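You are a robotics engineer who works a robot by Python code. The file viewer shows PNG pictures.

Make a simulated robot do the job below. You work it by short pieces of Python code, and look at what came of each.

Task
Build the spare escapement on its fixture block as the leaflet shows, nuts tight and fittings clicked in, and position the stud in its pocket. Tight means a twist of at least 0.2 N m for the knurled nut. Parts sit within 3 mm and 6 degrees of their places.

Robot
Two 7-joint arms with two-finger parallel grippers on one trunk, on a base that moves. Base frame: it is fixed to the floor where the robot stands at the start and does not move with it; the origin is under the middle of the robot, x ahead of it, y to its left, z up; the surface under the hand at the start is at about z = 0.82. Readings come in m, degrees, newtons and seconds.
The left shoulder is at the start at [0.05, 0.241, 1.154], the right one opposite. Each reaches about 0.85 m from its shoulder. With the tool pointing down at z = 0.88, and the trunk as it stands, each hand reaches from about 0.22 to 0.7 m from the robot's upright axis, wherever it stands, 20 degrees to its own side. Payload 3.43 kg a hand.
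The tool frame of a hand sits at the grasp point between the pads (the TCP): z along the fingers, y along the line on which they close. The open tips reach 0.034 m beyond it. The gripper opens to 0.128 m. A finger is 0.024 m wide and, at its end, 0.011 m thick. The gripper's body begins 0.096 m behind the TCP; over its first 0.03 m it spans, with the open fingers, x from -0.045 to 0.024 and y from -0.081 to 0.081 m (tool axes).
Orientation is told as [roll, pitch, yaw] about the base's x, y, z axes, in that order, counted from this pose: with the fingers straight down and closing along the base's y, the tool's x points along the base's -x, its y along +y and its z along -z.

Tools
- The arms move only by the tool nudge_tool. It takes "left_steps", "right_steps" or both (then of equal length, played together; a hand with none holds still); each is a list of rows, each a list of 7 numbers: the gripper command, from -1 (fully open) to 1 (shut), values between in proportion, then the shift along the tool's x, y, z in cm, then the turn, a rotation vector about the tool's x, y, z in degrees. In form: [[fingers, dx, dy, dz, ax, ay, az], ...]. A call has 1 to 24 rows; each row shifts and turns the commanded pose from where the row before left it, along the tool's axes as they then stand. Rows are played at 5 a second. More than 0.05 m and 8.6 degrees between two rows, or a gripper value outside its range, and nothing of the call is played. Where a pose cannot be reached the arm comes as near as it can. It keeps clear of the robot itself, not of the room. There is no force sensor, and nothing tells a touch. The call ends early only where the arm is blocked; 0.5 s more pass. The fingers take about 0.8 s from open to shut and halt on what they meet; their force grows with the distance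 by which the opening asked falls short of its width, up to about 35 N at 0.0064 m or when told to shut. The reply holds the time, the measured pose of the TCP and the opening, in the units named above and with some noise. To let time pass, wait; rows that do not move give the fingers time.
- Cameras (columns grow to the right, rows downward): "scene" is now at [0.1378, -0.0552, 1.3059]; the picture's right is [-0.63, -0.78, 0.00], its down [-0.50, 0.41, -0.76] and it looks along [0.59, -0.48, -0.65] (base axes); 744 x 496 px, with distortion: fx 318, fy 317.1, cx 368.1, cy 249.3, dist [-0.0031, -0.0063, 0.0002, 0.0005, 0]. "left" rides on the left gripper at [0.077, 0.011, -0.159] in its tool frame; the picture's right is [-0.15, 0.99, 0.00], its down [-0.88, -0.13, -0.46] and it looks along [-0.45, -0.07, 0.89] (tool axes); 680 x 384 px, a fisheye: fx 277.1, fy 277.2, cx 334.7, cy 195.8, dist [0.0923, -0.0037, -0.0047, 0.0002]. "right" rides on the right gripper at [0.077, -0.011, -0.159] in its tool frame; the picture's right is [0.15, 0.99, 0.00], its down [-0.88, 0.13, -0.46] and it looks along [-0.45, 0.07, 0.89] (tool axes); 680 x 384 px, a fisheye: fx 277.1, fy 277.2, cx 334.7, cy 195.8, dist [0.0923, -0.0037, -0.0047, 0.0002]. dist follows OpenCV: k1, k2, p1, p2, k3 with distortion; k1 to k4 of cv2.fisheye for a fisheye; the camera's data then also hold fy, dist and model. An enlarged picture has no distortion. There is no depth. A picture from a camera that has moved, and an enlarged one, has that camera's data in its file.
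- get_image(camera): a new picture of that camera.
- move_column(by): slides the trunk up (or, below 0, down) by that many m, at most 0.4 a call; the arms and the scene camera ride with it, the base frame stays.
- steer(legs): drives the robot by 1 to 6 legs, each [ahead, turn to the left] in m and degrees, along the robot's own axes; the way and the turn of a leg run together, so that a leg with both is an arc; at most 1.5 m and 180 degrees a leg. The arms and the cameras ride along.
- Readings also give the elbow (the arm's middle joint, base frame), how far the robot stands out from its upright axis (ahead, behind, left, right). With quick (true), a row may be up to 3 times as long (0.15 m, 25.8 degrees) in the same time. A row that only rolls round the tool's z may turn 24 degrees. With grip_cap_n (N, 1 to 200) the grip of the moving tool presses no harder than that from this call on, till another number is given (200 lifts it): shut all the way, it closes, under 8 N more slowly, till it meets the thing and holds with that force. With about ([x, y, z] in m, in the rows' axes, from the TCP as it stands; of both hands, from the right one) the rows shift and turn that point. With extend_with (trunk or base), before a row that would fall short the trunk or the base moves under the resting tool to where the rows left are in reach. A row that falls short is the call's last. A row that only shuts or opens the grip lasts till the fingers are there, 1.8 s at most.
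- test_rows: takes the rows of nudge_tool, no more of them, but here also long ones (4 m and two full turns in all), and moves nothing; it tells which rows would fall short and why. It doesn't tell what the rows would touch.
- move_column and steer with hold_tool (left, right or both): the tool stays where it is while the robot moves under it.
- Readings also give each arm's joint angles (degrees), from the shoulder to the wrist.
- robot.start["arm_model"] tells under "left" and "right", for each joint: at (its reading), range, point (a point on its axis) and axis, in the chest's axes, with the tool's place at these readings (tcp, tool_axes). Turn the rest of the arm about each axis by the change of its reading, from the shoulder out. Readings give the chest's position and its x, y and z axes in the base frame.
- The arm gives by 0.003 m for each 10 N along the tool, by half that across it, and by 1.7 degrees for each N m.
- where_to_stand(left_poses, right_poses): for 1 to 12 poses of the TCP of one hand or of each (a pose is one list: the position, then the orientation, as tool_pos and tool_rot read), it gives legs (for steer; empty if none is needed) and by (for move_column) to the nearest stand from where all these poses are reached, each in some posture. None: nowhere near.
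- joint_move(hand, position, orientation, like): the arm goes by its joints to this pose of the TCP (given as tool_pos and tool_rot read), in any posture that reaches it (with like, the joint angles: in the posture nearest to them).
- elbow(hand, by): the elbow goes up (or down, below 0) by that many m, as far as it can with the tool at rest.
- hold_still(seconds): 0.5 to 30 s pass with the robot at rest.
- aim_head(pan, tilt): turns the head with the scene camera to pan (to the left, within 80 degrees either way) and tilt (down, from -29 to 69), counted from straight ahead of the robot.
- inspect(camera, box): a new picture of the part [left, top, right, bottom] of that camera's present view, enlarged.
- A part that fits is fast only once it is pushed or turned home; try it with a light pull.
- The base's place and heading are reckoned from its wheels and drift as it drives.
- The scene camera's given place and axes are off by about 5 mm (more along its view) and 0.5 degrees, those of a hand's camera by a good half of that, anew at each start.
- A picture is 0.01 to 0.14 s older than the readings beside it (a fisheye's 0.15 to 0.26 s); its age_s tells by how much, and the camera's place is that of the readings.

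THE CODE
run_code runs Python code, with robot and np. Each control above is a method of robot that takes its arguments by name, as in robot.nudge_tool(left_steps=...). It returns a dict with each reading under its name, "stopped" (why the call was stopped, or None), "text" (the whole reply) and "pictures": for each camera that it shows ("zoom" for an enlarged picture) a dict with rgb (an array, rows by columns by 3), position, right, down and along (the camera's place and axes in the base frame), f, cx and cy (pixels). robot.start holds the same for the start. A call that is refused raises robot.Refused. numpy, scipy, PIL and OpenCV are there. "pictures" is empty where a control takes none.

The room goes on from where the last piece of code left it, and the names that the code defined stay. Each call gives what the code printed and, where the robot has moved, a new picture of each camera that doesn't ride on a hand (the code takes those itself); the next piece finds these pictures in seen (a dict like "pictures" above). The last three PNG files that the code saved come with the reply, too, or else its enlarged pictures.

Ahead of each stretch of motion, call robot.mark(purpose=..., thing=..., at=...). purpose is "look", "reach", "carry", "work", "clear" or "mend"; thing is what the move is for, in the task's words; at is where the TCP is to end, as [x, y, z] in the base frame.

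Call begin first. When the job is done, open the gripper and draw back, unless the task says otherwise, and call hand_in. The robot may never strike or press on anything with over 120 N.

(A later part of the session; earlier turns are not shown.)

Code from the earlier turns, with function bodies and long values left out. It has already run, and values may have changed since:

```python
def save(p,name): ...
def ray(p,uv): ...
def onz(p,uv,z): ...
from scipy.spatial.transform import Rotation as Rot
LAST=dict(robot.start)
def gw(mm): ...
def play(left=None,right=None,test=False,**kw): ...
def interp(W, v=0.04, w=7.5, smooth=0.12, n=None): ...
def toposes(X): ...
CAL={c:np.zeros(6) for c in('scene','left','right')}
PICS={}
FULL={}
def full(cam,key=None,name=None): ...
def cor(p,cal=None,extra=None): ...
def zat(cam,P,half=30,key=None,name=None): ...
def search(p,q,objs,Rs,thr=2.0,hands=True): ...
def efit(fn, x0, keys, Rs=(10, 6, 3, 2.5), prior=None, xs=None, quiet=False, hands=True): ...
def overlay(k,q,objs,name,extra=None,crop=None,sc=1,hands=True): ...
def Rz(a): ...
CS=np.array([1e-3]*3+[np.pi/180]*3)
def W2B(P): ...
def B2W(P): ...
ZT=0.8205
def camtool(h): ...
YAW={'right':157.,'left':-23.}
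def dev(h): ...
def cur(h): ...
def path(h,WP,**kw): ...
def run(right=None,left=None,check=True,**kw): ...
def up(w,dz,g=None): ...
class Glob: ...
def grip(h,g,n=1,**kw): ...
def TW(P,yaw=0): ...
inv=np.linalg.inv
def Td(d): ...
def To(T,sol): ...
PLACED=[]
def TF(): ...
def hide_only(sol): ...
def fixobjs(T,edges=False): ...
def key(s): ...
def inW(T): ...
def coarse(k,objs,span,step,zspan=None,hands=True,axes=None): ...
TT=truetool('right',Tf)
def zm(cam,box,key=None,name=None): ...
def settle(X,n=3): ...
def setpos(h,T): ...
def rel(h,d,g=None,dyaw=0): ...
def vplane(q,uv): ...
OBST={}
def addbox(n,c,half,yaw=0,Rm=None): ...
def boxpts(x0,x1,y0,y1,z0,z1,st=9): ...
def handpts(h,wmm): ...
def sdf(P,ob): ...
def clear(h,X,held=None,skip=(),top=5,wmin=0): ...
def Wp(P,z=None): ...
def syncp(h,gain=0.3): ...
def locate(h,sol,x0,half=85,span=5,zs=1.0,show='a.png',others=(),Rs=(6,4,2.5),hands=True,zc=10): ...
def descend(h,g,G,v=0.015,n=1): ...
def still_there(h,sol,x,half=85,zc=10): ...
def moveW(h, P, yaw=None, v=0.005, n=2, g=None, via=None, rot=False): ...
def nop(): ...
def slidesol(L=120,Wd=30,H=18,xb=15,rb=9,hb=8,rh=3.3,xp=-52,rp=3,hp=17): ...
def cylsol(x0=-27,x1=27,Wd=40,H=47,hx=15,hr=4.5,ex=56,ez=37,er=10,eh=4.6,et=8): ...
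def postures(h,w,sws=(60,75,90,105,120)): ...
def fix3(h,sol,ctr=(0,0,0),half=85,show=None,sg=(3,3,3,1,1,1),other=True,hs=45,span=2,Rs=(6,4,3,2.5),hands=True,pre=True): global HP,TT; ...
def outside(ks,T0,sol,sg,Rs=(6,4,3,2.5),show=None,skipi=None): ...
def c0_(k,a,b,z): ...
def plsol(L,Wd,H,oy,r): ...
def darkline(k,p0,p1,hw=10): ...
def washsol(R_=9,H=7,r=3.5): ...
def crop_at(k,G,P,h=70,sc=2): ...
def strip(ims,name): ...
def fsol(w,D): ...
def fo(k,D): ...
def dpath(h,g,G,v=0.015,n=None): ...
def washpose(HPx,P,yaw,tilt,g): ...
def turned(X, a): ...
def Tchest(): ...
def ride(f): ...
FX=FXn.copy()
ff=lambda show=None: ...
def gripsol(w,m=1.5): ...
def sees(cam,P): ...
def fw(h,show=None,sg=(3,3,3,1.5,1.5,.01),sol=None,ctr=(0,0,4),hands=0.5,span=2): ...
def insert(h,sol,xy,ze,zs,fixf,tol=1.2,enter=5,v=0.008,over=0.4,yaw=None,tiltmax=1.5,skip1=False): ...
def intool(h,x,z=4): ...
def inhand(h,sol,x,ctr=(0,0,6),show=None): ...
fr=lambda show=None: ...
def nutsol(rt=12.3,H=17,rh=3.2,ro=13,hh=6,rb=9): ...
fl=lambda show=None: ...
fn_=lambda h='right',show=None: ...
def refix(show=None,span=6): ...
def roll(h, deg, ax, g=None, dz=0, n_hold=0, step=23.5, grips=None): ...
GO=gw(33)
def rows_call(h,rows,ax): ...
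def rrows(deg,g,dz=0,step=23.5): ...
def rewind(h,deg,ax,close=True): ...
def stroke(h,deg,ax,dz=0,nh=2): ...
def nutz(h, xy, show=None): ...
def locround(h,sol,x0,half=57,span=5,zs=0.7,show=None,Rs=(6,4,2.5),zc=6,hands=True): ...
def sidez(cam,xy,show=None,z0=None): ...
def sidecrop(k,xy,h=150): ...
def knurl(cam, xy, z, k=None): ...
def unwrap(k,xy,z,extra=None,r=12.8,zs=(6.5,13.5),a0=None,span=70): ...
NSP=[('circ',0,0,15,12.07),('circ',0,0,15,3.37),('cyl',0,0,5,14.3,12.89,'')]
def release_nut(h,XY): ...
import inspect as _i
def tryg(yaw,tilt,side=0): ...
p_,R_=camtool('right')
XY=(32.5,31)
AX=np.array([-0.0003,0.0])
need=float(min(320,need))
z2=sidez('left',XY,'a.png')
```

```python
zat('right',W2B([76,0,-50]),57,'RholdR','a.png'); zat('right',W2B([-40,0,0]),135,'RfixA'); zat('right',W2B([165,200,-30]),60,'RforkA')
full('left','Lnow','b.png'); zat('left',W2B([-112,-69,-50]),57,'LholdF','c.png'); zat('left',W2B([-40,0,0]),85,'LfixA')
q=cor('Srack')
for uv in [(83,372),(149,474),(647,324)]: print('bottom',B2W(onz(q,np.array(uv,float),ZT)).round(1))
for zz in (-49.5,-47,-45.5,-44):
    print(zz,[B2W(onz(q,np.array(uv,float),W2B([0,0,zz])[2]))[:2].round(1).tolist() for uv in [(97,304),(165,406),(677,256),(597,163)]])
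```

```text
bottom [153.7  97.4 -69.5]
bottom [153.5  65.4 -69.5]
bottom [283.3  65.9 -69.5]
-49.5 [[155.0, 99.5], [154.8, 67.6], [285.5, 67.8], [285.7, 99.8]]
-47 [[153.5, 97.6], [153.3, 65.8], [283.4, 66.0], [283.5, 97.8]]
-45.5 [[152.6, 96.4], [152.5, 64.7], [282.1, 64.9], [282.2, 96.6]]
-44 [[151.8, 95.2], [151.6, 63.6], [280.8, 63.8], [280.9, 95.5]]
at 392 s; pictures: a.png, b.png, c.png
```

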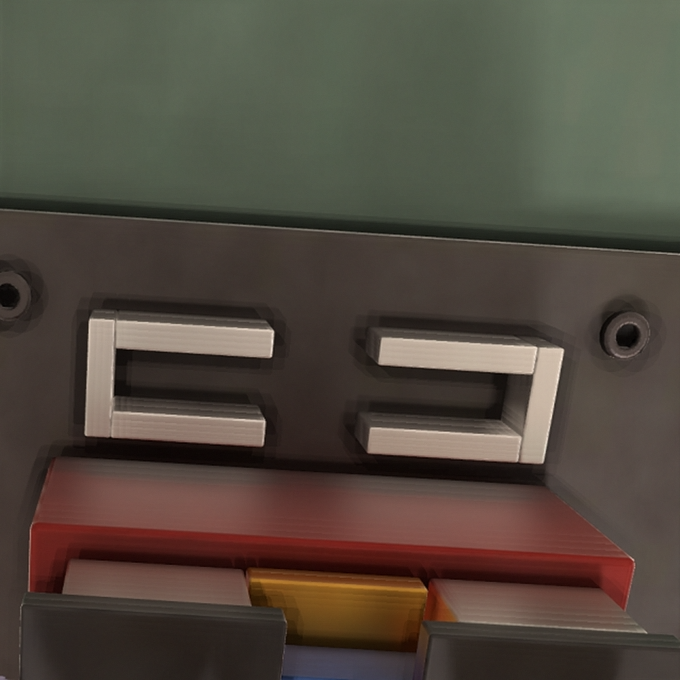

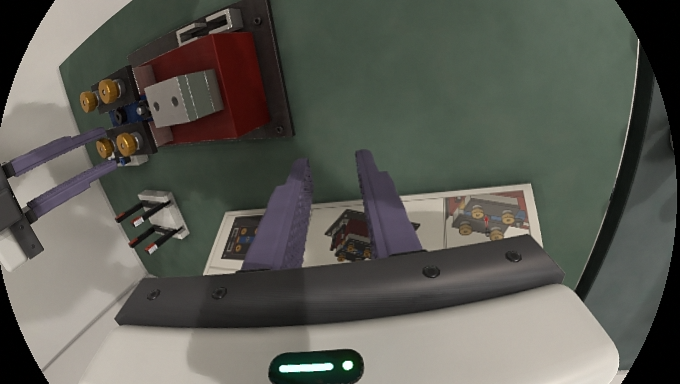

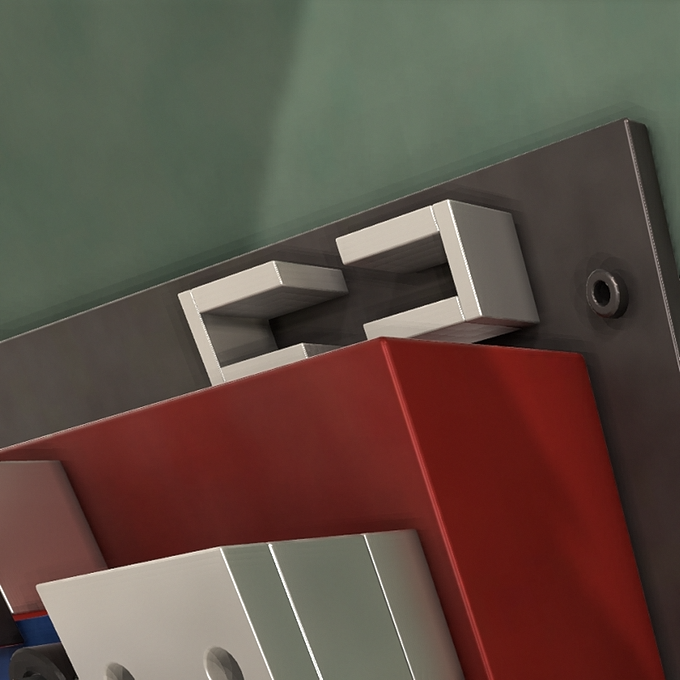

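```python
save(PICS['Sr0'],'a.png'); save(PICS['Sr2'],'b.png')
```

```text
at 392 s; pictures: a.png, b.png
```

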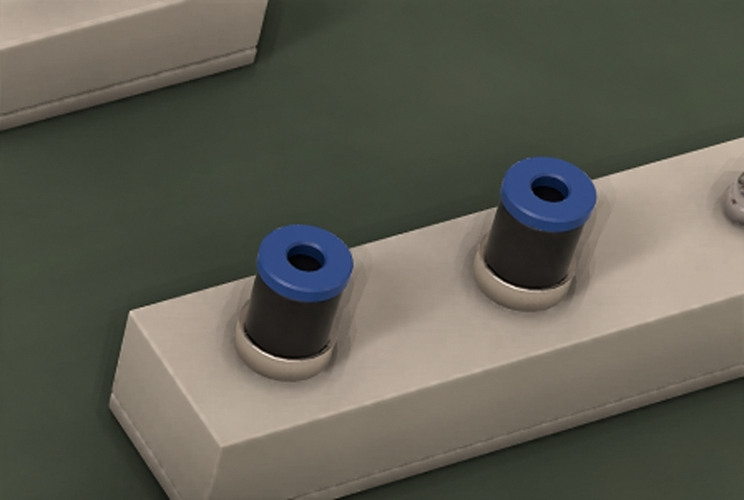

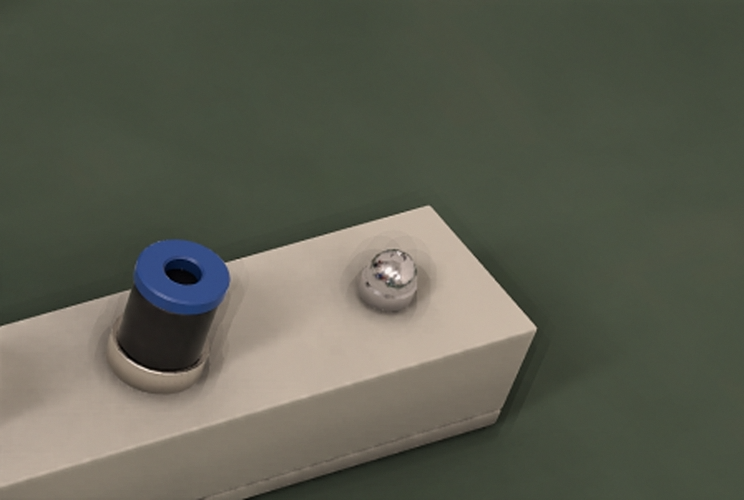

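```python
def onY(k,uv,Y):
    q=cor(k); o=B2W(q['position']); d=ray(q,np.array(uv,float))[0]@Rz(FX[3]); return o+d*(Y-o[1])/d[1]
print(onY('Sr0',(305,257),81.8),onY('Sr0',(549,187),81.8),onY('Sr2',(393,268),81.8),onY('Sr2',(387,291),81.8))
q=cor('Sr0'); print('mm/px',np.linalg.norm(W2B([178,82,-25])-q['position'])*1000/q['f']); nop()
```

```text
[173.2509  81.8    -25.8825] [218.2519  81.8    -25.4562] [263.3694  81.8    -40.4728] [264.0618  81.8    -46.2167]
mm/px 0.1654522575725871
at 392 s; pictures: n.png
```

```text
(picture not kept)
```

```python
def fitsol(p):
    H,rc,hc,rb,rk,hk,ri=p
    return [('circ',0,0,H,ri),('cyl',0,0,H-hc,H,rc,'tb'),('cyl',0,0,hk,H-hc,rb,'v'),('cyl',0,0,0,hk,rk,'bv')]
G=Glob()
for c_ in CAL: G.add(c_,CAL[c_]/CS,.005)
G.add('d',[21.5,7.5,2.5,7,8,4.5,3],2); G.add('f0',[173.4,81.8],[1,.3]); G.add('f1',[218.4,81.8],[1,.3]); G.add('rk',[218.4,81.8,-47,0],[1,1,.5,.5])
ks=['Sr0','Sr1']
for n in('f0','f1'): G.see(ks,lambda P,n=n:To(TW([*P[n],P['rk'][2]]),fitsol(P['d'])))
G.see(ks+['Srack'],lambda P:To(TW(P['rk'][:3],P['rk'][3]),[('box',-65,65,-16,16,-22.5,0,'tbv')]))
G.solve(Rs=(6,4,2.5)); G.show('d','f0','f1','rk')
overlay('Sr0',*G.fn(G.x(),'Sr0'),'a.png',crop=(200,120,640,400),sc=2)
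```

```text
Sr0:231/0.23 Sr1:227/0.21 Srack:97/0.76
d [20.76, 7.51, 2.29, 6.83, 7.96, 4.5, 2.94] sd [0.09, 0.03, 0.09, 0.04, 0.04, 2.0, 0.03]
f0 [173.17, 81.57] sd [0.14, 0.16]
f1 [218.33, 81.69] sd [0.16, 0.16]
rk [217.96, 81.45, -46.53, 0.21] sd [0.15, 0.16, 0.21, 0.06]
at 392 s; pictures: a.png
```

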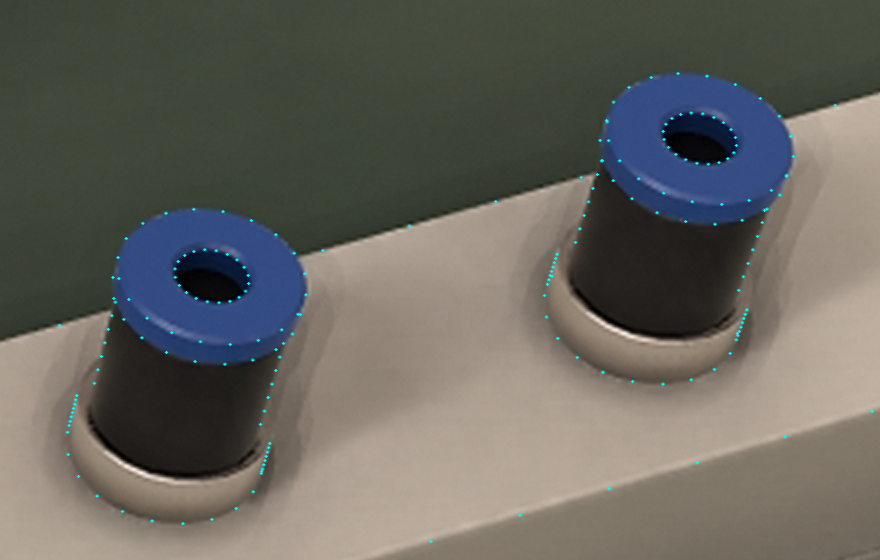

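```python
for i,(T,s) in enumerate(PLACED): print(i,inW(TF()@T),s if i in(3,4,5,6) else len(s))
zat('scene',W2B([-123,0,40]),21,'Scyl'); zat('left',W2B([-123,0,40]),35,'Lcyl'); zat('scene',W2B([-40,0,0]),75,'SfixB')
strip([overlay(k,cor(k),fixobjs(TF(),True),None) for k in('Scyl','Lcyl')],'a.png')
for yw in (80,90,100,250):
    print(yw)
    for P in ([173,82,-8],[-138.7,0.4,86]): postures('right',np.r_[W2B(P),yw,0,0,0],sws=(90,110))
print(robot.start['arm_model']['right']['range'])
```

```text
0 [-0.  0.  0.  0.  0.  0.] 3
1 [-0.5  30.5   0.    0.    0.   -0.09] 3
2 [ -0.3  -31.45   0.     0.     0.     0.06] 3
3 [-18.54  -0.18   8.42   0.02  -0.06  -0.52] [('box', np.float64(-59.7510754585796), np.float64(59.7510754585796), np.float64(-15.097378113897966), np.float64(15.097378113897966), 0, np.float64(18.00828122941611), 'tv'), ('cyl', np.float64(18.424464649368694), 0, np.float64(18.00828122941611), np.float64(26.417277557609722), np.float64(8.741593122064257), 'tv'), ('circ', np.float64(18.424464649368694), 0, np.float64(26.417277557609722), np.float64(3.262288504980832)), ('cyl', np.float64(-47.78268250984054), 0, np.float64(18.00828122941611), np.float64(33.47183523034851), np.float64(3.943937755690187), 'v'), ('circ', np.float64(-47.78268250984054), 0, np.float64(33.47183523034851), np.float64(3.943937755690187))]
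4 [-123.7    0.4    0.     0.     0.    -0.3] [('box', -27, 27, -20.0, 20.0, 0, 46.5, 'tv'), ('circ', -15, 0, 46.5, 4.4), ('circ', 15, 0, 46.5, 4.4), ('cyl', 57.1, 0, 28.4, 36.4, 9.8, 'tv'), ('circ', 57.1, 0, 36.4, 4.5)]
5 [ 0.2 31.  26.7  0.   0.   0. ] [('box', -52.5, 52.5, -20.0, 20.0, 0, 8, 'tv'), ('circ', -32.5, 0, 8, 3.5), ('circ', 32.5, 0, 8, 3.5)]
6 [ -0.1 -30.7  26.7   0.    0.    0. ] [('box', -52.5, 52.5, -20.0, 20.0, 0, 8, 'tv'), ('circ', -32.5, 0, 8, 3.5), ('circ', 32.5, 0, 8, 3.5)]
7 [32.3 31.1 34.7  0.   0.   0. ] 1
8 [-32.5  31.3  34.7   0.    0.    0. ] 1
9 [ 32.3 -31.   34.7   0.    0.    0. ] 1
10 [-32.3 -31.   34.7   0.    0.    0. ] 1
11 [-32.5   31.    42.72   0.     0.     0.  ] 3
12 [-32.5  -31.    42.75   0.     0.     0.  ] 3
13 [ 32.5  -31.    42.75   0.     0.     0.  ] 3
14 [32.5  31.   42.75  0.    0.    0.  ] 3
80
   sw 90 [83, 58, -88, 96, -94, 87, 120] elbow [ 351. -160.  248.]
   sw 110 [108, 54, -123, 96, -81, 71, 119] elbow [ 339. -151.  320.]
   sw 90 [95, 15, -86, 99, -84, 95, 165] elbow [158. -43. 296.]
   sw 110 [110, 14, -103, 99, -71, 80, 162] elbow [152. -58. 370.]
90
   sw 90 [83, 58, -88, 96, -94, 87, 110] elbow [ 351. -160.  248.]
   sw 110 [108, 54, -123, 96, -81, 71, 109] elbow [ 339. -151.  320.]
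   sw 90 [95, 15, -86, 99, -84, 95, 155] elbow [158. -43. 296.]
   sw 110 [110, 14, -103, 99, -71, 80, 152] elbow [152. -58. 370.]
100
   sw 90 [83, 58, -88, 96, -94, 87, 100] elbow [ 351. -160.  248.]
   sw 110 [108, 54, -123, 96, -81, 71, 99] elbow [ 339. -151.  320.]
   sw 90 [95, 15, -86, 99, -84, 95, 145] elbow [158. -43. 296.]
   sw 110 [110, 14, -103, 99, -71, 80, 142] elbow [152. -58. 370.]
250
   sw 90 [83, 58, -88, 96, -94, 87, -50] elbow [ 351. -160.  248.]
   sw 110 [108, 54, -123, 96, -81, 71, -51] elbow [ 339. -151.  320.]
   sw 90 [95, 15, -86, 99, -84, 95, -5] elbow [158. -43. 296.]
   sw 110 [110, 14, -103, 99, -71, 80, -8] elbow [152. -58. 370.]
[[-66.0, 170.0], [-23.0, 147.0], [-147.0, 147.0], [2.0, 144.0], [-164.0, 164.0], [-115.0, 115.0], [-172.0, 172.0]]
at 392 s; pictures: a.png
```

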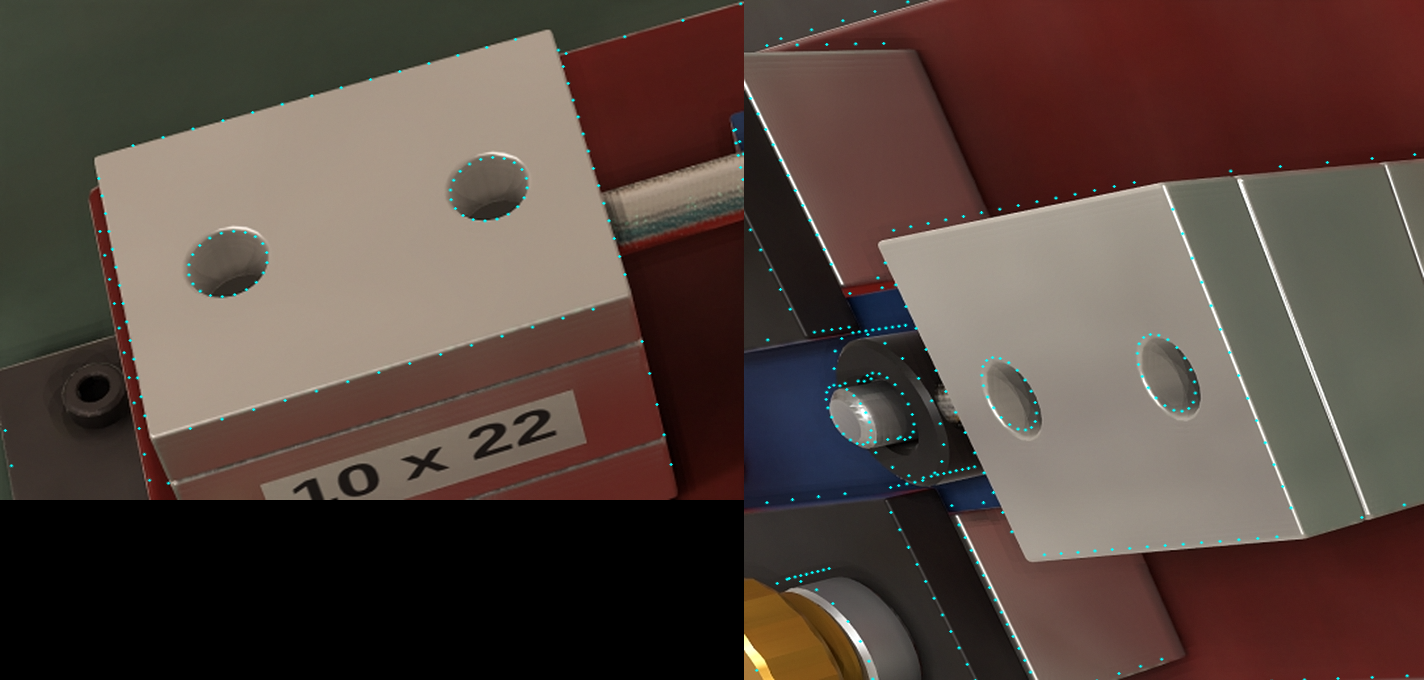

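```python
def newG(ks):
    G=Glob()
    for c_ in CAL: G.add(c_,CAL[c_]/CS,.005)
    for k in ks:
        c_=PICS[k]['cam']; n='v%s%.1f'%(c_,PICS[k]['t'])
        if n not in G.P: G.add(n,np.zeros(6),[.3]*3+[.03]*3 if c_=='scene' else [1.5]*3+[.08]*3,0)
    return G
def cylsol(d): return [('box',-d[0],d[0],-d[1],d[1],0,d[2],'tv'),('circ',-d[3],0,d[2],d[4]),('circ',d[3],0,d[2],d[4])]+PLACED[4][1][3:]
ks=['Scyl','Lcyl','SfixB','LfixA']; G=newG(ks)
G.add('c',[-123.7,.4,-.3],[1,1,1]); G.add('d',[27,20,46.5,15,4.4],[.5,.5,1,.5,.5])
G.see(ks,lambda P:To(TW([*P['c'][:2],0],P['c'][2]),cylsol(P['d'])))
for i,ob in enumerate(fixobjs(TF(),True)):
    if i-1!=4: G.see(ks,lambda P,ob=ob:ob)
G.solve(Rs=(10,6,4,2.5)); G.show('c','d',*[n for n in G.P if n[0]=='v'])
strip([overlay(k,*G.fn(G.x(),k),None) for k in('Scyl','Lcyl')],'a.png'); Gc=G
```

```text
Scyl:123/0.31 Lcyl:230/0.52 SfixB:661/0.34 LfixA:749/0.44
c [-123.64, 0.3, -0.09] sd [0.05, 0.06, 0.05]
d [27.02, 19.94, 46.63, 15.01, 4.52] sd [0.03, 0.03, 0.07, 0.04, 0.03]
vscene391.9 [0.02, 0.11, 0.11, -0.01, 0.01, 0.04] sd [0.18, 0.18, 0.18, 0.02, 0.02, 0.02]
vleft391.9 [-0.71, -0.54, 0.39, 0.02, -0.06, 0.05] sd [0.17, 0.24, 0.29, 0.04, 0.04, 0.03]
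at 392 s; pictures: a.png
```

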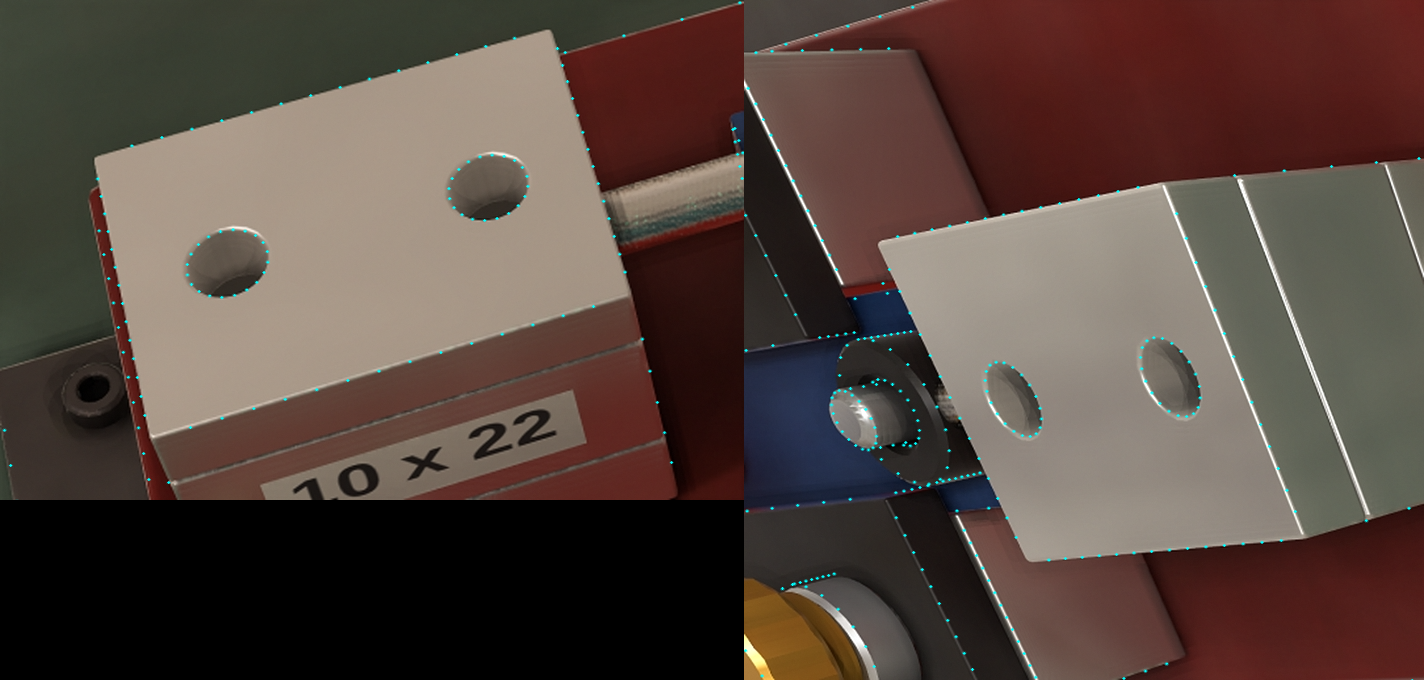

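```python
PLACED[4]=(inv(TF())@TW([*Gc.P['c'][:2],0],Gc.P['c'][2]),cylsol(Gc.P['d']))
ZC=46.63; PORT=[(-108.63,0.28),(-138.65,0.32)]
FS=fitsol([20.76,7.51,2.29,6.83,7.96,4.5,2.94]); ZR=-46.53
addbox('rack',[218,81.5,-58],[65,16,11.5]); addbox('fit0',[173.2,81.6,-36],[8,8,11]); addbox('fit1',[218.3,81.7,-36],[8,8,11]); addbox('studR',[263.4,81.8,-42],[6,6,5])
addbox('holdR',[76,0,-53],[12,44,9]); addbox('holdF',[-112,-69,-53],[44,11,9])
GF=gw(30); GFH=gw(5)
c0=cur('right'); pre=np.r_[W2B([173.2,81.6,ZR+21+12+34]),90,0,0,GF]
X=settle(path('right',[up(c0,0.036,GO),np.r_[W2B([120,63,100]),80,0,0,GF],pre],v=0.035),3)
clear('right',X,top=8)
robot.mark(purpose='reach',thing='push-in fitting',at=W2B([173.2,81.6,ZR+5.5+34]).tolist())
run(right=X); dev('right')
xF=locround('right',FS,np.r_[W2B([173.2,81.6,ZR])*1000,0],half=57,span=5,zc=12,show='a.png'); print(B2W(xF[:3]/1000)); full('right',name='b.png')
```

```text
clearance: nBR 2@0, wBR 7@0, plate1 11@0, fit0 12@8, stud11 13@0, bossP 14@0, plate2 17@0, nFR 20@0  rows 11
right dev W mm [-1.42 -0.06  2.44] deg [-0.16  0.18 -0.06] | reading-cam [-0.54  2.43  1.38] w 30.2 q [102, 57, -108, 96, -84, 81, 110] elbow W [ 348. -157.  303.] chest 1.157 t 394.2
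  found [ 511.67 -699.69  842.07    0.  ] off [-1.12  3.42 -0.21  0.  ] good 0.71 of 84
[170.3802  79.3565 -46.7388]
at 394 s; pictures: scene, a.png, b.png
```

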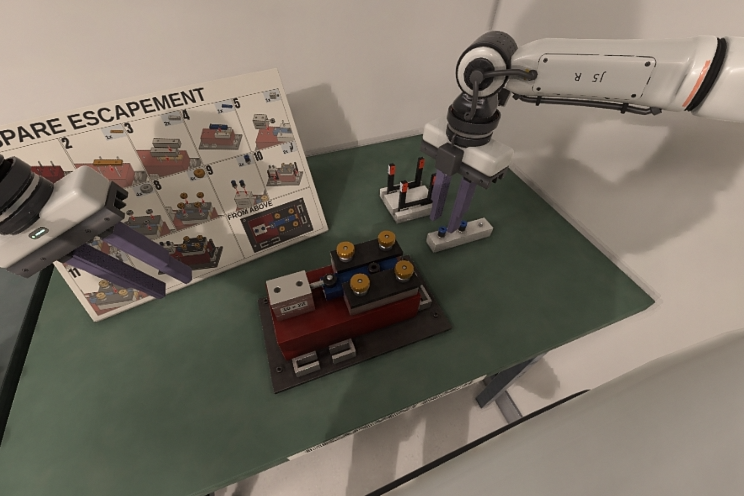

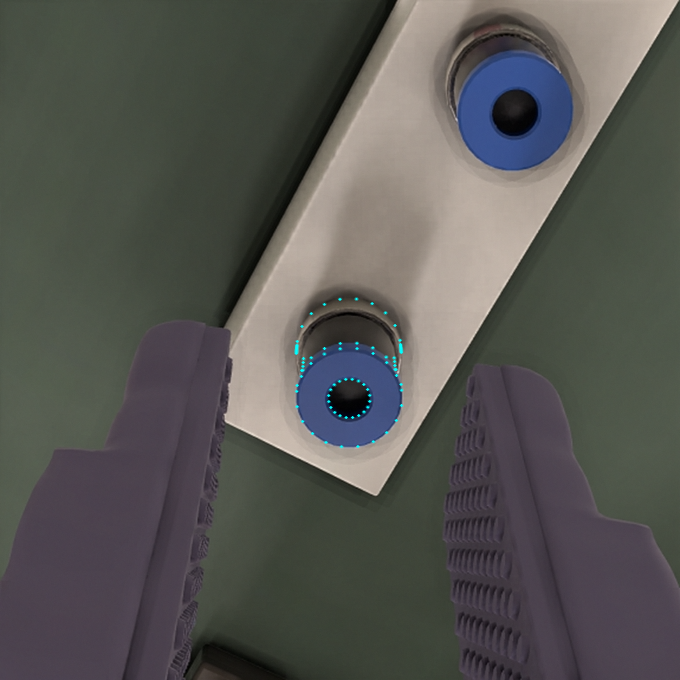

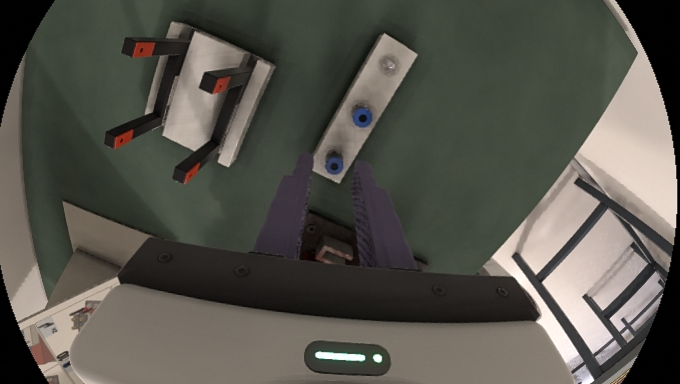

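```python
zat('right',W2B([195,81,-36]),40,'Rr0'); zat('right',W2B([262,81,-42]),32,'Rr2','b.png'); zat('right',W2B([218,81,-46]),90,'Rrack'); zat('right',W2B([165,210,-15]),95,'RforkB','c.png')
zat('scene',W2B([190,84,-35]),21,'Sr0b')
ks=['Sr0','Sr1','Rr0','Srack','Rrack']; G=newG(ks); G.sg['vright%.1f'%PICS['Rr0']['t']][:3]=3
G.P['vright%.1f'%PICS['Rr0']['t']][:3]=-(xF[:3]/1000-W2B([173.2,81.6,ZR]))@FULL['right']['F'][0]*1000
def fitsol(p):
    H,rc,hc,rb,rk,hk,ri=p
    return [('circ',0,0,H,ri),('cyl',0,0,H-hc,H,rc,'tb'),('cyl',0,0,hk,H-hc,rb,'vb'),('cyl',0,0,0,hk,rk,'bv')]
G.add('d',[20.76,7.51,2.29,6.83,7.96,4.5,3.2],1); G.add('f0',[173.2,81.6],[1,1]); G.add('f1',[218.3,81.7],[1,1]); G.add('rk',[218,81.5,ZR,0.2],[1,1,1,.5])
for n in('f0','f1'): G.see(ks[:3],lambda P,n=n:To(TW([*P[n],P['rk'][2]]),fitsol(P['d'])))
G.see(ks,lambda P:To(TW(P['rk'][:3],P['rk'][3]),[('box',-65,65,-16,16,-22.5,0,'t')]))
G.solve(Rs=(8,6,4,2.5)); G.show('d','f0','f1','rk',*[n for n in G.P if n[0]=='v'])
strip([overlay('Sr0',*G.fn(G.x(),'Sr0'),None,crop=(200,120,640,400),sc=2),overlay('Rr0',*G.fn(G.x(),'Rr0'),None)],'a.png')
```

```text
Sr0:236/0.28 Sr1:244/0.24 Rr0:194/0.26 Srack:54/0.24 Rrack:53/0.30
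d [20.96, 7.48, 2.28, 6.85, 7.84, 4.47, 2.95] sd [0.06, 0.02, 0.08, 0.03, 0.03, 0.1, 0.02]
f0 [172.62, 80.99] sd [0.33, 0.36]
f1 [217.68, 81.13] sd [0.34, 0.36]
rk [217.62, 81.12, -45.81, 0.16] sd [0.34, 0.36, 0.47, 0.07]
vscene338.8 [0.07, -0.08, 0.15, 0.01, -0.01, 0.0] sd [0.27, 0.28, 0.28, 0.03, 0.03, 0.03]
vright394.2 [-0.28, -2.16, -1.08, -0.01, -0.04, 0.01] sd [0.44, 0.48, 0.45, 0.07, 0.06, 0.06]
at 394 s; pictures: b.png, c.png, a.png
```

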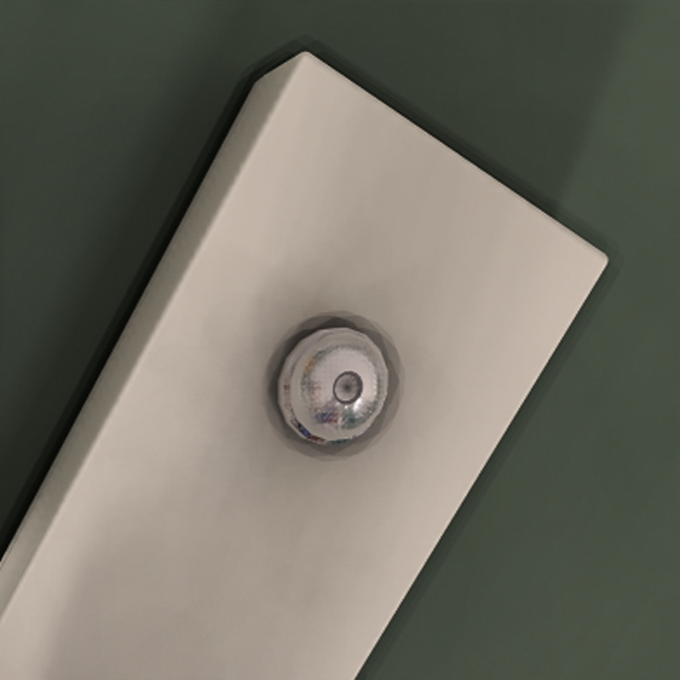

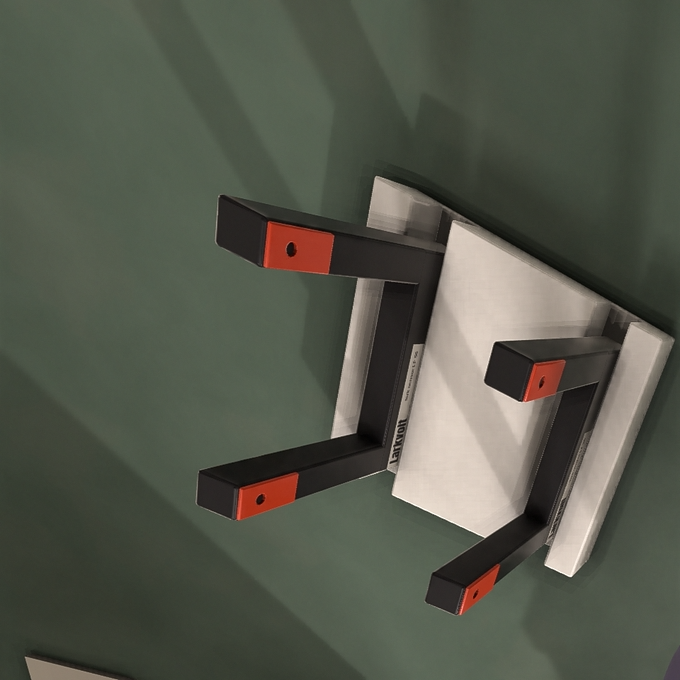

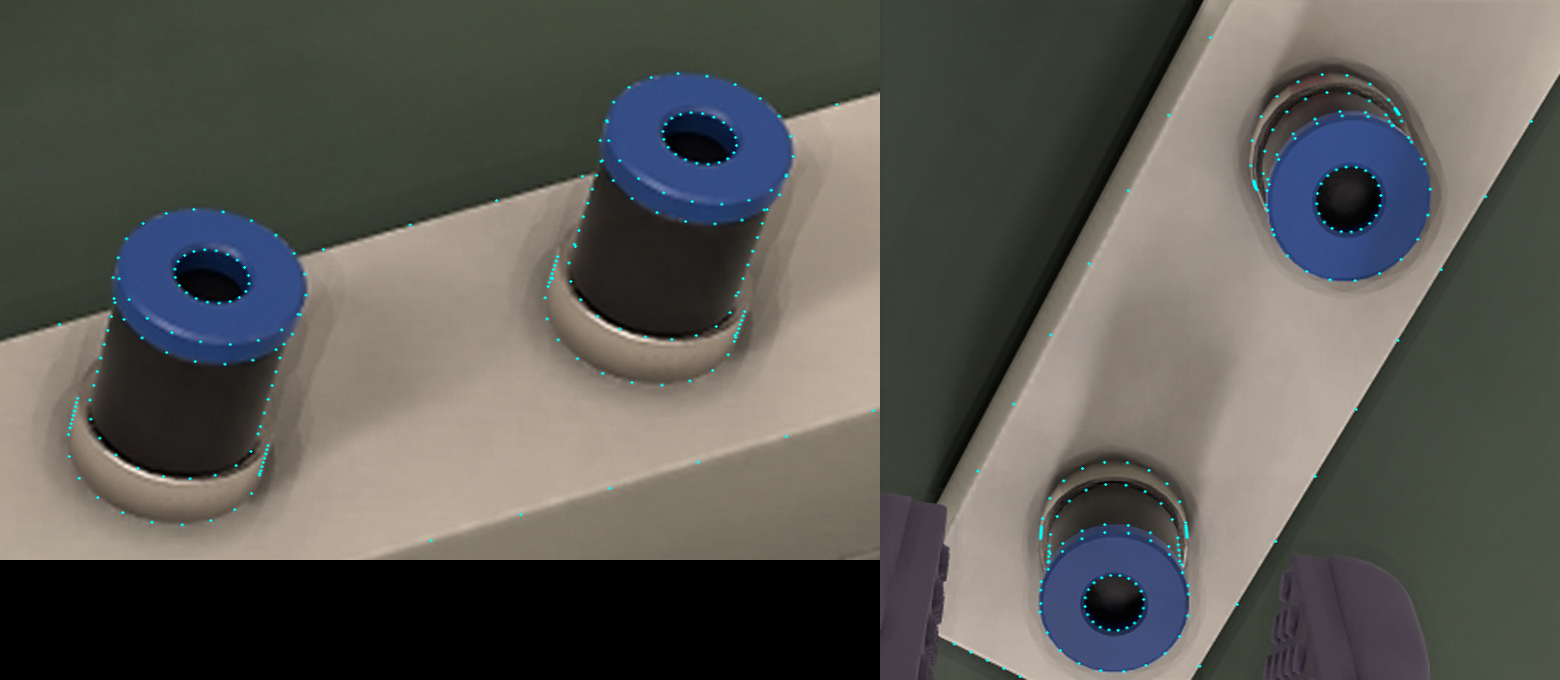

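```python
Gr=G; FS=fitsol(G.P['d'])
def togiven(G,h,k,P):
    e_=G.P['v%s%.1f'%(h,PICS[k]['t'])]*CS; Rc,o=PICS[k]['F']; dR=Rc@Rot.from_rotvec(e_[3:]).as_matrix()@Rc.T
    return o+dR.T@(P-o-Rc@e_[:3])
Pf=togiven(G,'right','Rr0',W2B([*G.P['f0'],G.P['rk'][2]])); print(B2W(Pf),B2W(xF[:3]/1000))
g=np.r_[Pf+[0,0,0.0028+0.034],90,0,0]
robot.mark(purpose='reach',thing='push-in fitting',at=g[:3].tolist())
descend('right',g,GF,v=0.012,n=3); dev('right')
xF2=locround('right',FS,np.r_[Pf*1000,0],half=45,span=3,zc=12,show='a.png',zs=3,hands=0.5)
p_,R_=camtool('right'); print('fitting base in tool',R_.T@(xF2[:3]/1000-p_)*1000)
zat('scene',Pf+[0,0,.01],21,'t1','b.png')
```

```text
[170.736   79.468  -45.7815] [170.3802  79.3565 -46.7388]
right dev W mm [1.2  2.02 0.34] deg [-0.16  0.14 -0.06] | reading-cam [-0.4  -0.61 -0.47] w 30.2 q [99, 56, -109, 96, -86, 78, 110] elbow W [ 349. -154.  291.] chest 1.157 t 395.7
  found [ 513.   -701.17  843.24    0.  ] off [ 1.34 -1.1   0.21  0.  ] good 0.70 of 96
Traceback (most recent call last):
  File "code154", line 9, in <module>
    xF2=locround('right',FS,np.r_[Pf*1000,0],half=45,span=3,zc=12,show='a.png',zs=3,hands=0.5)
  File "code113", line 11, in locround
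    if good<=0.7: raise RuntimeError('part not found')
                  ^^^^^^^^^^^^^^^^^^^^^^^^^^^^^^^^^^^^
RuntimeError: part not found
at 396 s; pictures: scene, a.png
```

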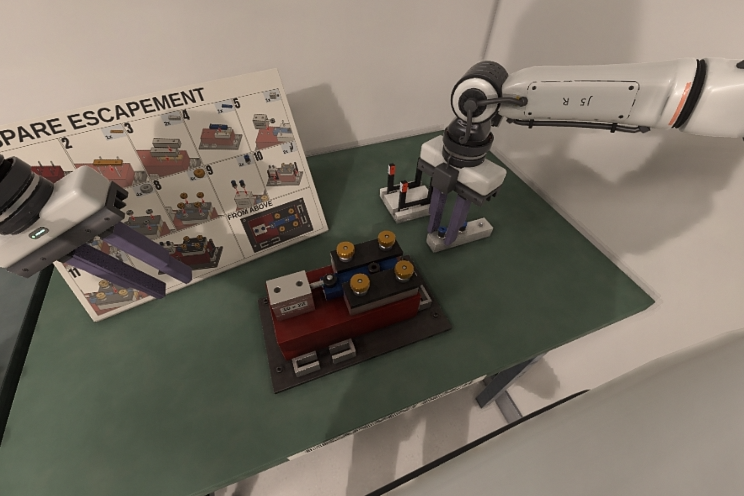

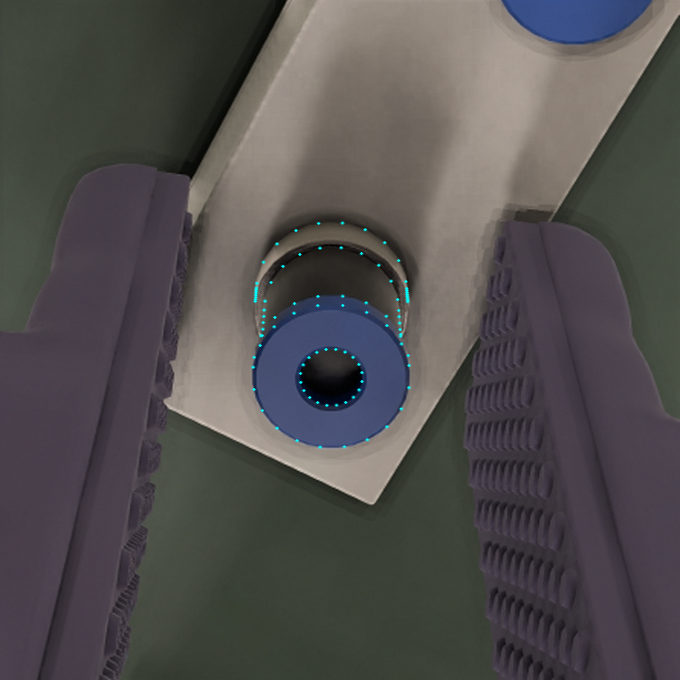

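```python
src=_i.getsource(locround).replace('0.7:','gmin:').replace('good<=0.7','good<=gmin').replace('hands=True):','hands=True,gmin=0.55):',1); exec(src)
xF2=locround('right',FS,np.r_[Pf*1000,0],half=45,span=3,zc=12,zs=3,hands=0.5)
p_,R_=camtool('right'); print('fitting base in tool',R_.T@(xF2[:3]/1000-p_)*1000); nop()
```

```text
found [ 513.   -701.18  843.26    0.  ] off [ 1.34 -1.11  0.23  0.  ] good 0.72 of 96
fitting base in tool [-0.5445  0.0481 36.9118]
at 396 s; pictures: n.png
```

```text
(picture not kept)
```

```python
grip('right',GFH,n=2); print('w',LAST['right_grip_width'])
HP=inhand('right',FS,xF2,ctr=(0,0,12),show='a.png')
assert 0.012<LAST['right_grip_width']<0.017
del OBST['fit0']
syncp('right',0)
XY=PORT[0]
ws=[rel('right',[0,0,25]), washpose(HP,[135,68,62],90,0,GFH), washpose(HP,[70,48,88],90,0,GFH), washpose(HP,[-70,8,88],90,0,GFH), washpose(HP,[*XY,66],90,0,GFH)]
X=settle(path('right',ws,v=0.035),3)
held=(HP,boxpts(-8,8,-8,8,-10,21))
clear('right',X[2:],held=held,skip=['rack'],top=8,wmin=15)
ok=play(right=toposes(X),test=True); print(np.round([B2W(x[:3]) for x in X[:5]],1))
```

```text
w 0.0141
  P457: 71/76 edges, median |e| 0.25 px, inl 0.79
  part moved in hand by [-0.36 -0.06 -0.01  0.06  0.28 -0.  ]
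  in hand [-0.49  0.36 37.02]
  clearance: cylP 9@11, table 14@0, nBL 19@8, eyeP 19@11, nBR 20@5, fit1 21@0, stud-11 22@7, stud11 22@6  rows 14
test: every row is in reach
[[171.6  81.4   3.9]
 [164.4  78.8  33.4]
 [151.4  74.2  62.7]
 [137.1  69.2  91.2]
 [112.9  61.6 108. ]]
at 397 s; pictures: scene, a.png
```

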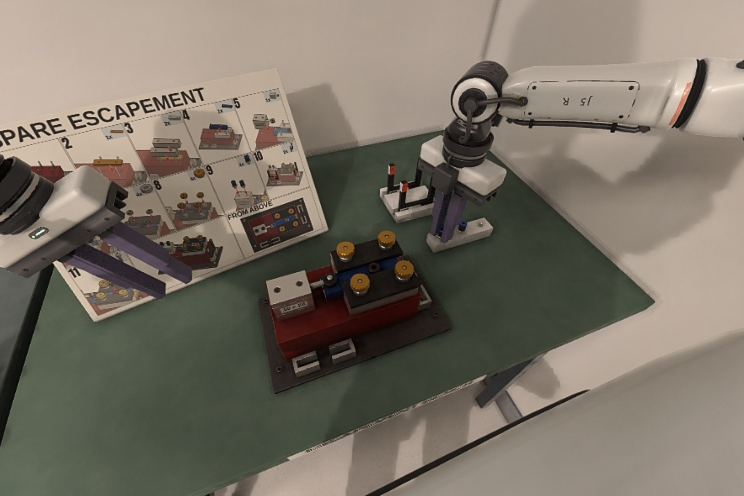

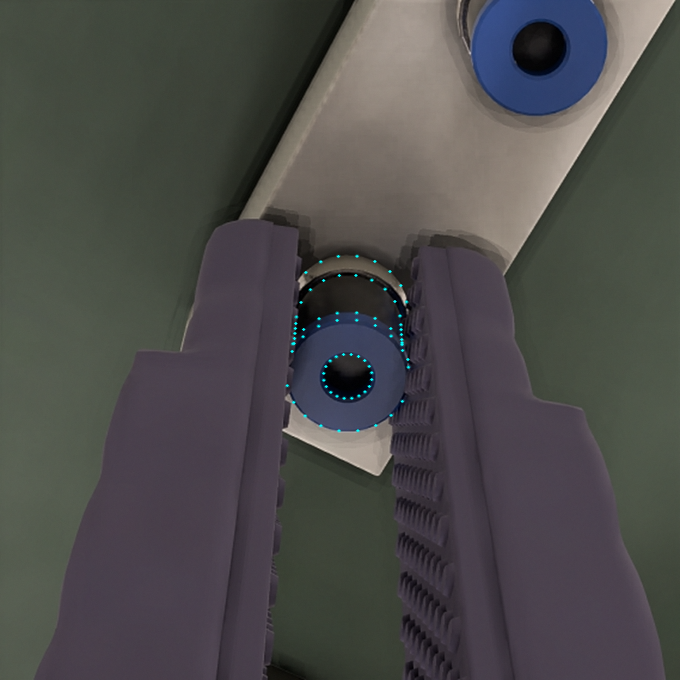

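```python
def liftpath(h,steps,ws,v=0.035,**kw):
    L=[rel(h,[0,0,s_]) for s_ in steps]
    return np.vstack([L,interp([L[-1]]+[list(w) for w in ws],v=v,**kw)])
X=settle(liftpath('right',[5,16],[rel('right',[0,0,34])]+ws[1:]),3)
print(np.round([B2W(x[:3]) for x in X[:5]],1))
robot.mark(purpose='carry',thing='push-in fitting',at=washpose(HP,[*XY,ZC],90,0,GFH)[:3].tolist())
run(right=X); dev('right')
ff=lambda show=None,sol=None: fw('right',show,sg=(3,3,3,1,1,.01),sol=sol or FS,ctr=(0,0,8),span=1)
s=ff('a.png'); zat('left',W2B([*XY,60]),30,'Lf1','b.png')
```

```text
[[171.9  81.5  -3.5]
 [171.9  81.5   7.5]
 [170.5  81.   21.2]
 [159.2  77.   51. ]
 [144.2  71.7  81.1]]
right dev W mm [-0.08 -0.94 -0.  ] deg [-0.02 -0.15 -0.09] | reading-cam [-0.34  1.02 -0.73] w 14.1 q [110, 20, -100, 102, -72, 84, 151] elbow W [184. -62. 364.] chest 1.157 t 400.2
  in-hand change [ 0.32 -0.23  0.61 -0.1  -0.14  0.13] sd [0.15 0.12 0.08 0.32 0.43 0.01]
part in W [-108.09   -0.25   65.51   -0.45    0.12  110.31]
at 400 s; pictures: scene, a.png, b.png
```

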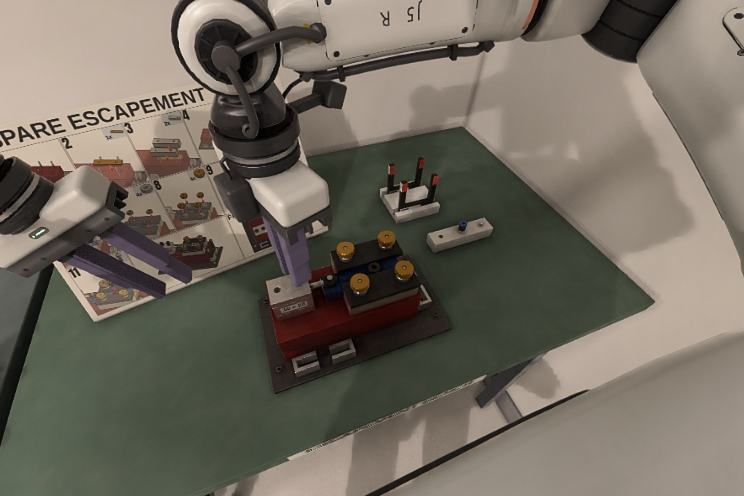

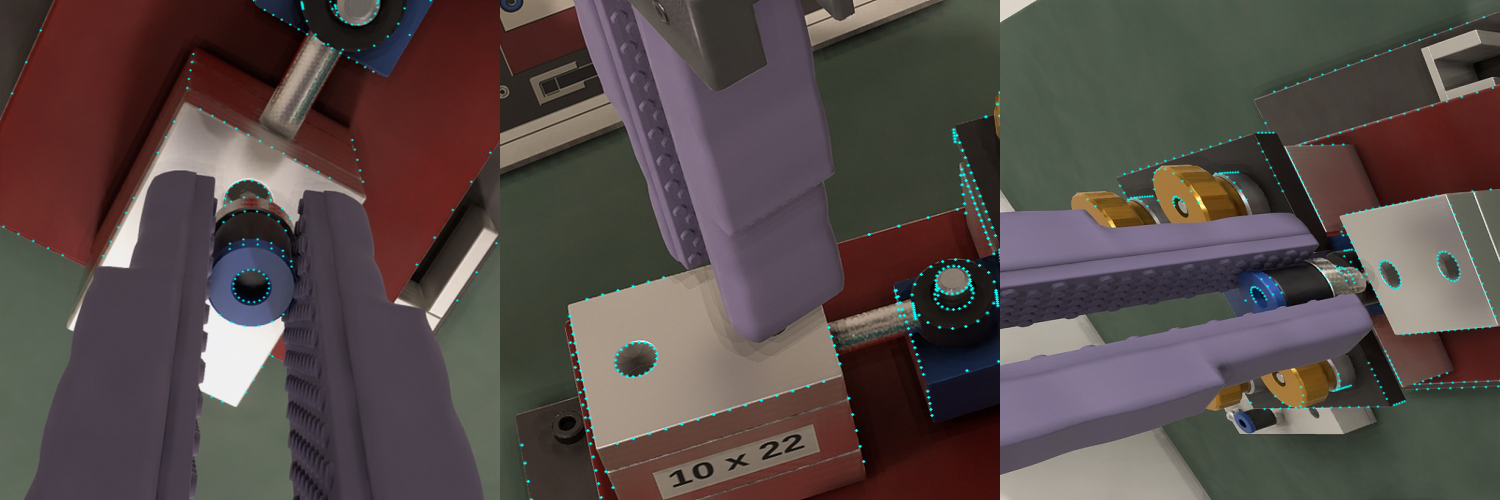

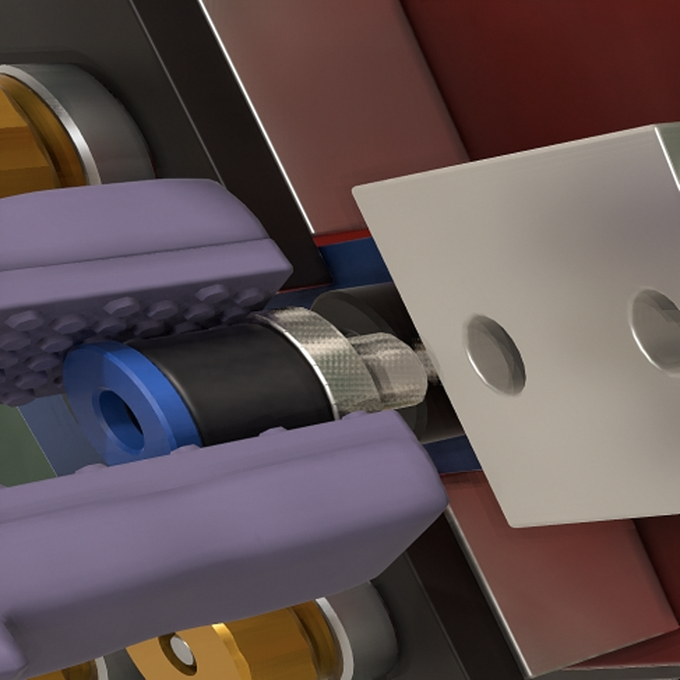

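```python
G0=fix3.G; vn='vleft%.1f'%PICS['Lf1']['t']; q=cor('Lf1',extra=G0.P[vn]*CS); Tp=TT@HP
x=efit(lambda x,k:(q,[To(Tp,FS+[('cyl',0,0,-x[0],0,x[1],'bv')])]),[8,4],['Lf1'],Rs=(8,5,3),xs=1.); print(x)
overlay('Lf1',q,[To(Tp,FS+[('cyl',0,0,-x[0],0,x[1],'bv')])]+fixobjs(TF(),True),'a.png',crop=(40,250,560,520),sc=2)
```

```text
Lf1: 37/37 edges, median |e| 0.94 px, inl 0.68
[8.0569 3.9809]
at 400 s; pictures: a.png
```

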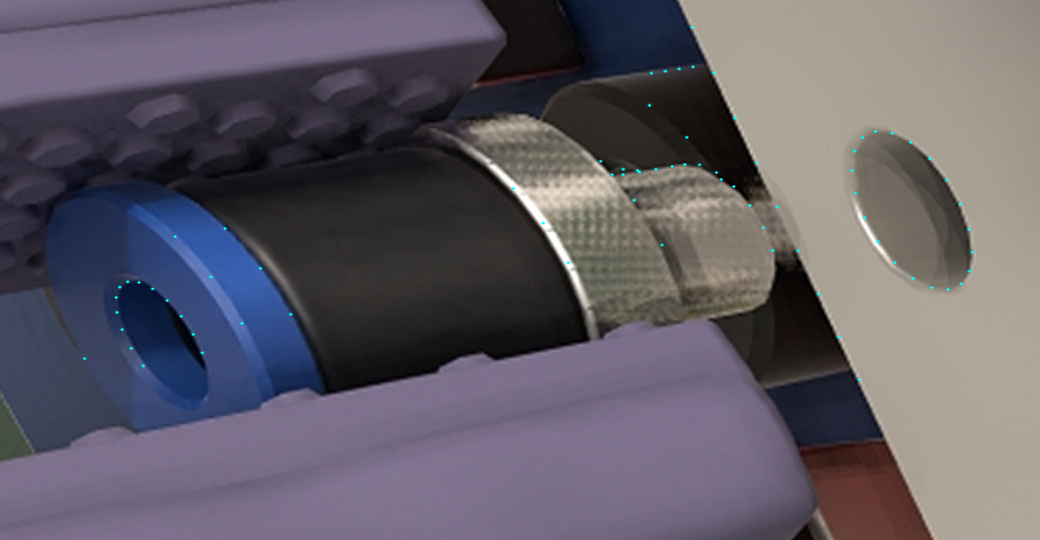

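```python
FS2=FS+[('cyl',0,0,-8,0,3.98,'bv')]
def fitz(xy,z0,show=None,cam='left',sol=None,hands=-0.7,rng=5):
    # side view: height of the fitting and of the cylinder, against the rest of the fixture
    sol=sol or FS2; full(cam); kp=key('N'); zat(cam,W2B([*xy,z0+6]),32,kp); kf=key('F'); zat(cam,W2B([-60,0,10]),85,kf)
    d=coarse(kf,fixobjs(TF(),True),3,0.5,3); G=newG([kp]); vn='v%s%.1f'%(cam,PICS[kp]['t']); G.P[vn][:3]=-d@FULL[cam]['F'][0]*1000
    G.add('c',np.zeros(6),[.1,.1,2,1,1,.1]); Tc=TF()@PLACED[4][0]
    for i,ob in enumerate(fixobjs(TF(),True)):
        if i-1!=4: G.see([kf,kp],lambda P,ob=ob:ob)
    G.see([kf,kp],lambda P:To(Tc@Td(P['c']),PLACED[4][1])); G.see([kf,kp],lambda P:To(TW([*xy,z0]),hide_only(sol)))
    G.solve(Rs=(5,4,3,2.5),quiet=True); q=cor(kp,extra=G.P[vn]*CS); cy=To(Tc@Td(G.P['c']),hide_only(PLACED[4][1])); sc=[]
    for z in np.arange(z0-rng,z0+rng,.2):
        idx,px,nn,w,nv=search(PICS[kp],q,[To(TW([*xy,z]),sol),cy],1.5,hands=hands); sc.append((np.sum(w**2),z))
    x=efit(lambda x,k:(q,[To(TW([xy[0]+x[0],xy[1]+x[1],x[2]]),sol),cy]),[0,0,max(sc)[1]],[kp],Rs=(3,2.5),prior=lambda x:x[:2]/.15,xs=1.,hands=hands,quiet=True)
    print('  side: fitting',x.round(2),'cylinder',G.P['c'].round(2)); fitz.k=kp
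    if show: overlay(kp,q,[To(TW([xy[0]+x[0],xy[1]+x[1],x[2]]),sol),To(Tc@Td(G.P['c']),PLACED[4][1])],show,hands=hands)
    return x[2],G.P['c'][2]
ff=lambda show=None: fw('right',show,sg=(3,3,3,.7,.7,.01),sol=FS2,ctr=(0,0,8),span=1)
xy=np.array(XY)
moveW('right',[*xy,56.8],None,v=0.005,n=3); s=ff()
if np.linalg.norm(s[:2]-xy)>0.7:
    moveW('right',[*xy,max(55.8,s[2]-.7)],None,v=0.002,n=3); s=ff()
print(s); nop()
```

```text
true minus cmd W [ 0.2  -0.67 -1.1 ] [-0.04 -0.19 -0.22]
  in-hand change [ 0.18 -0.76  2.02  0.43  0.32  0.05] sd [0.11 0.12 0.09 0.32 0.34 0.01]
part in W [-107.14   -0.23   59.28    0.04    0.48  110.37]
  true minus cmd W [ 0.76 -0.68  0.46] [-0.1  -0.15 -0.2 ]
  in-hand change [-0.17 -0.85  2.3   0.18  0.43  0.05] sd [0.1  0.11 0.1  0.32 0.29 0.01]
part in W [-108.19   -0.41   60.22    0.19    0.83  110.44]
[-108.19   -0.41   60.22    0.19    0.83  110.44]
at 403 s; pictures: scene, n.png
```

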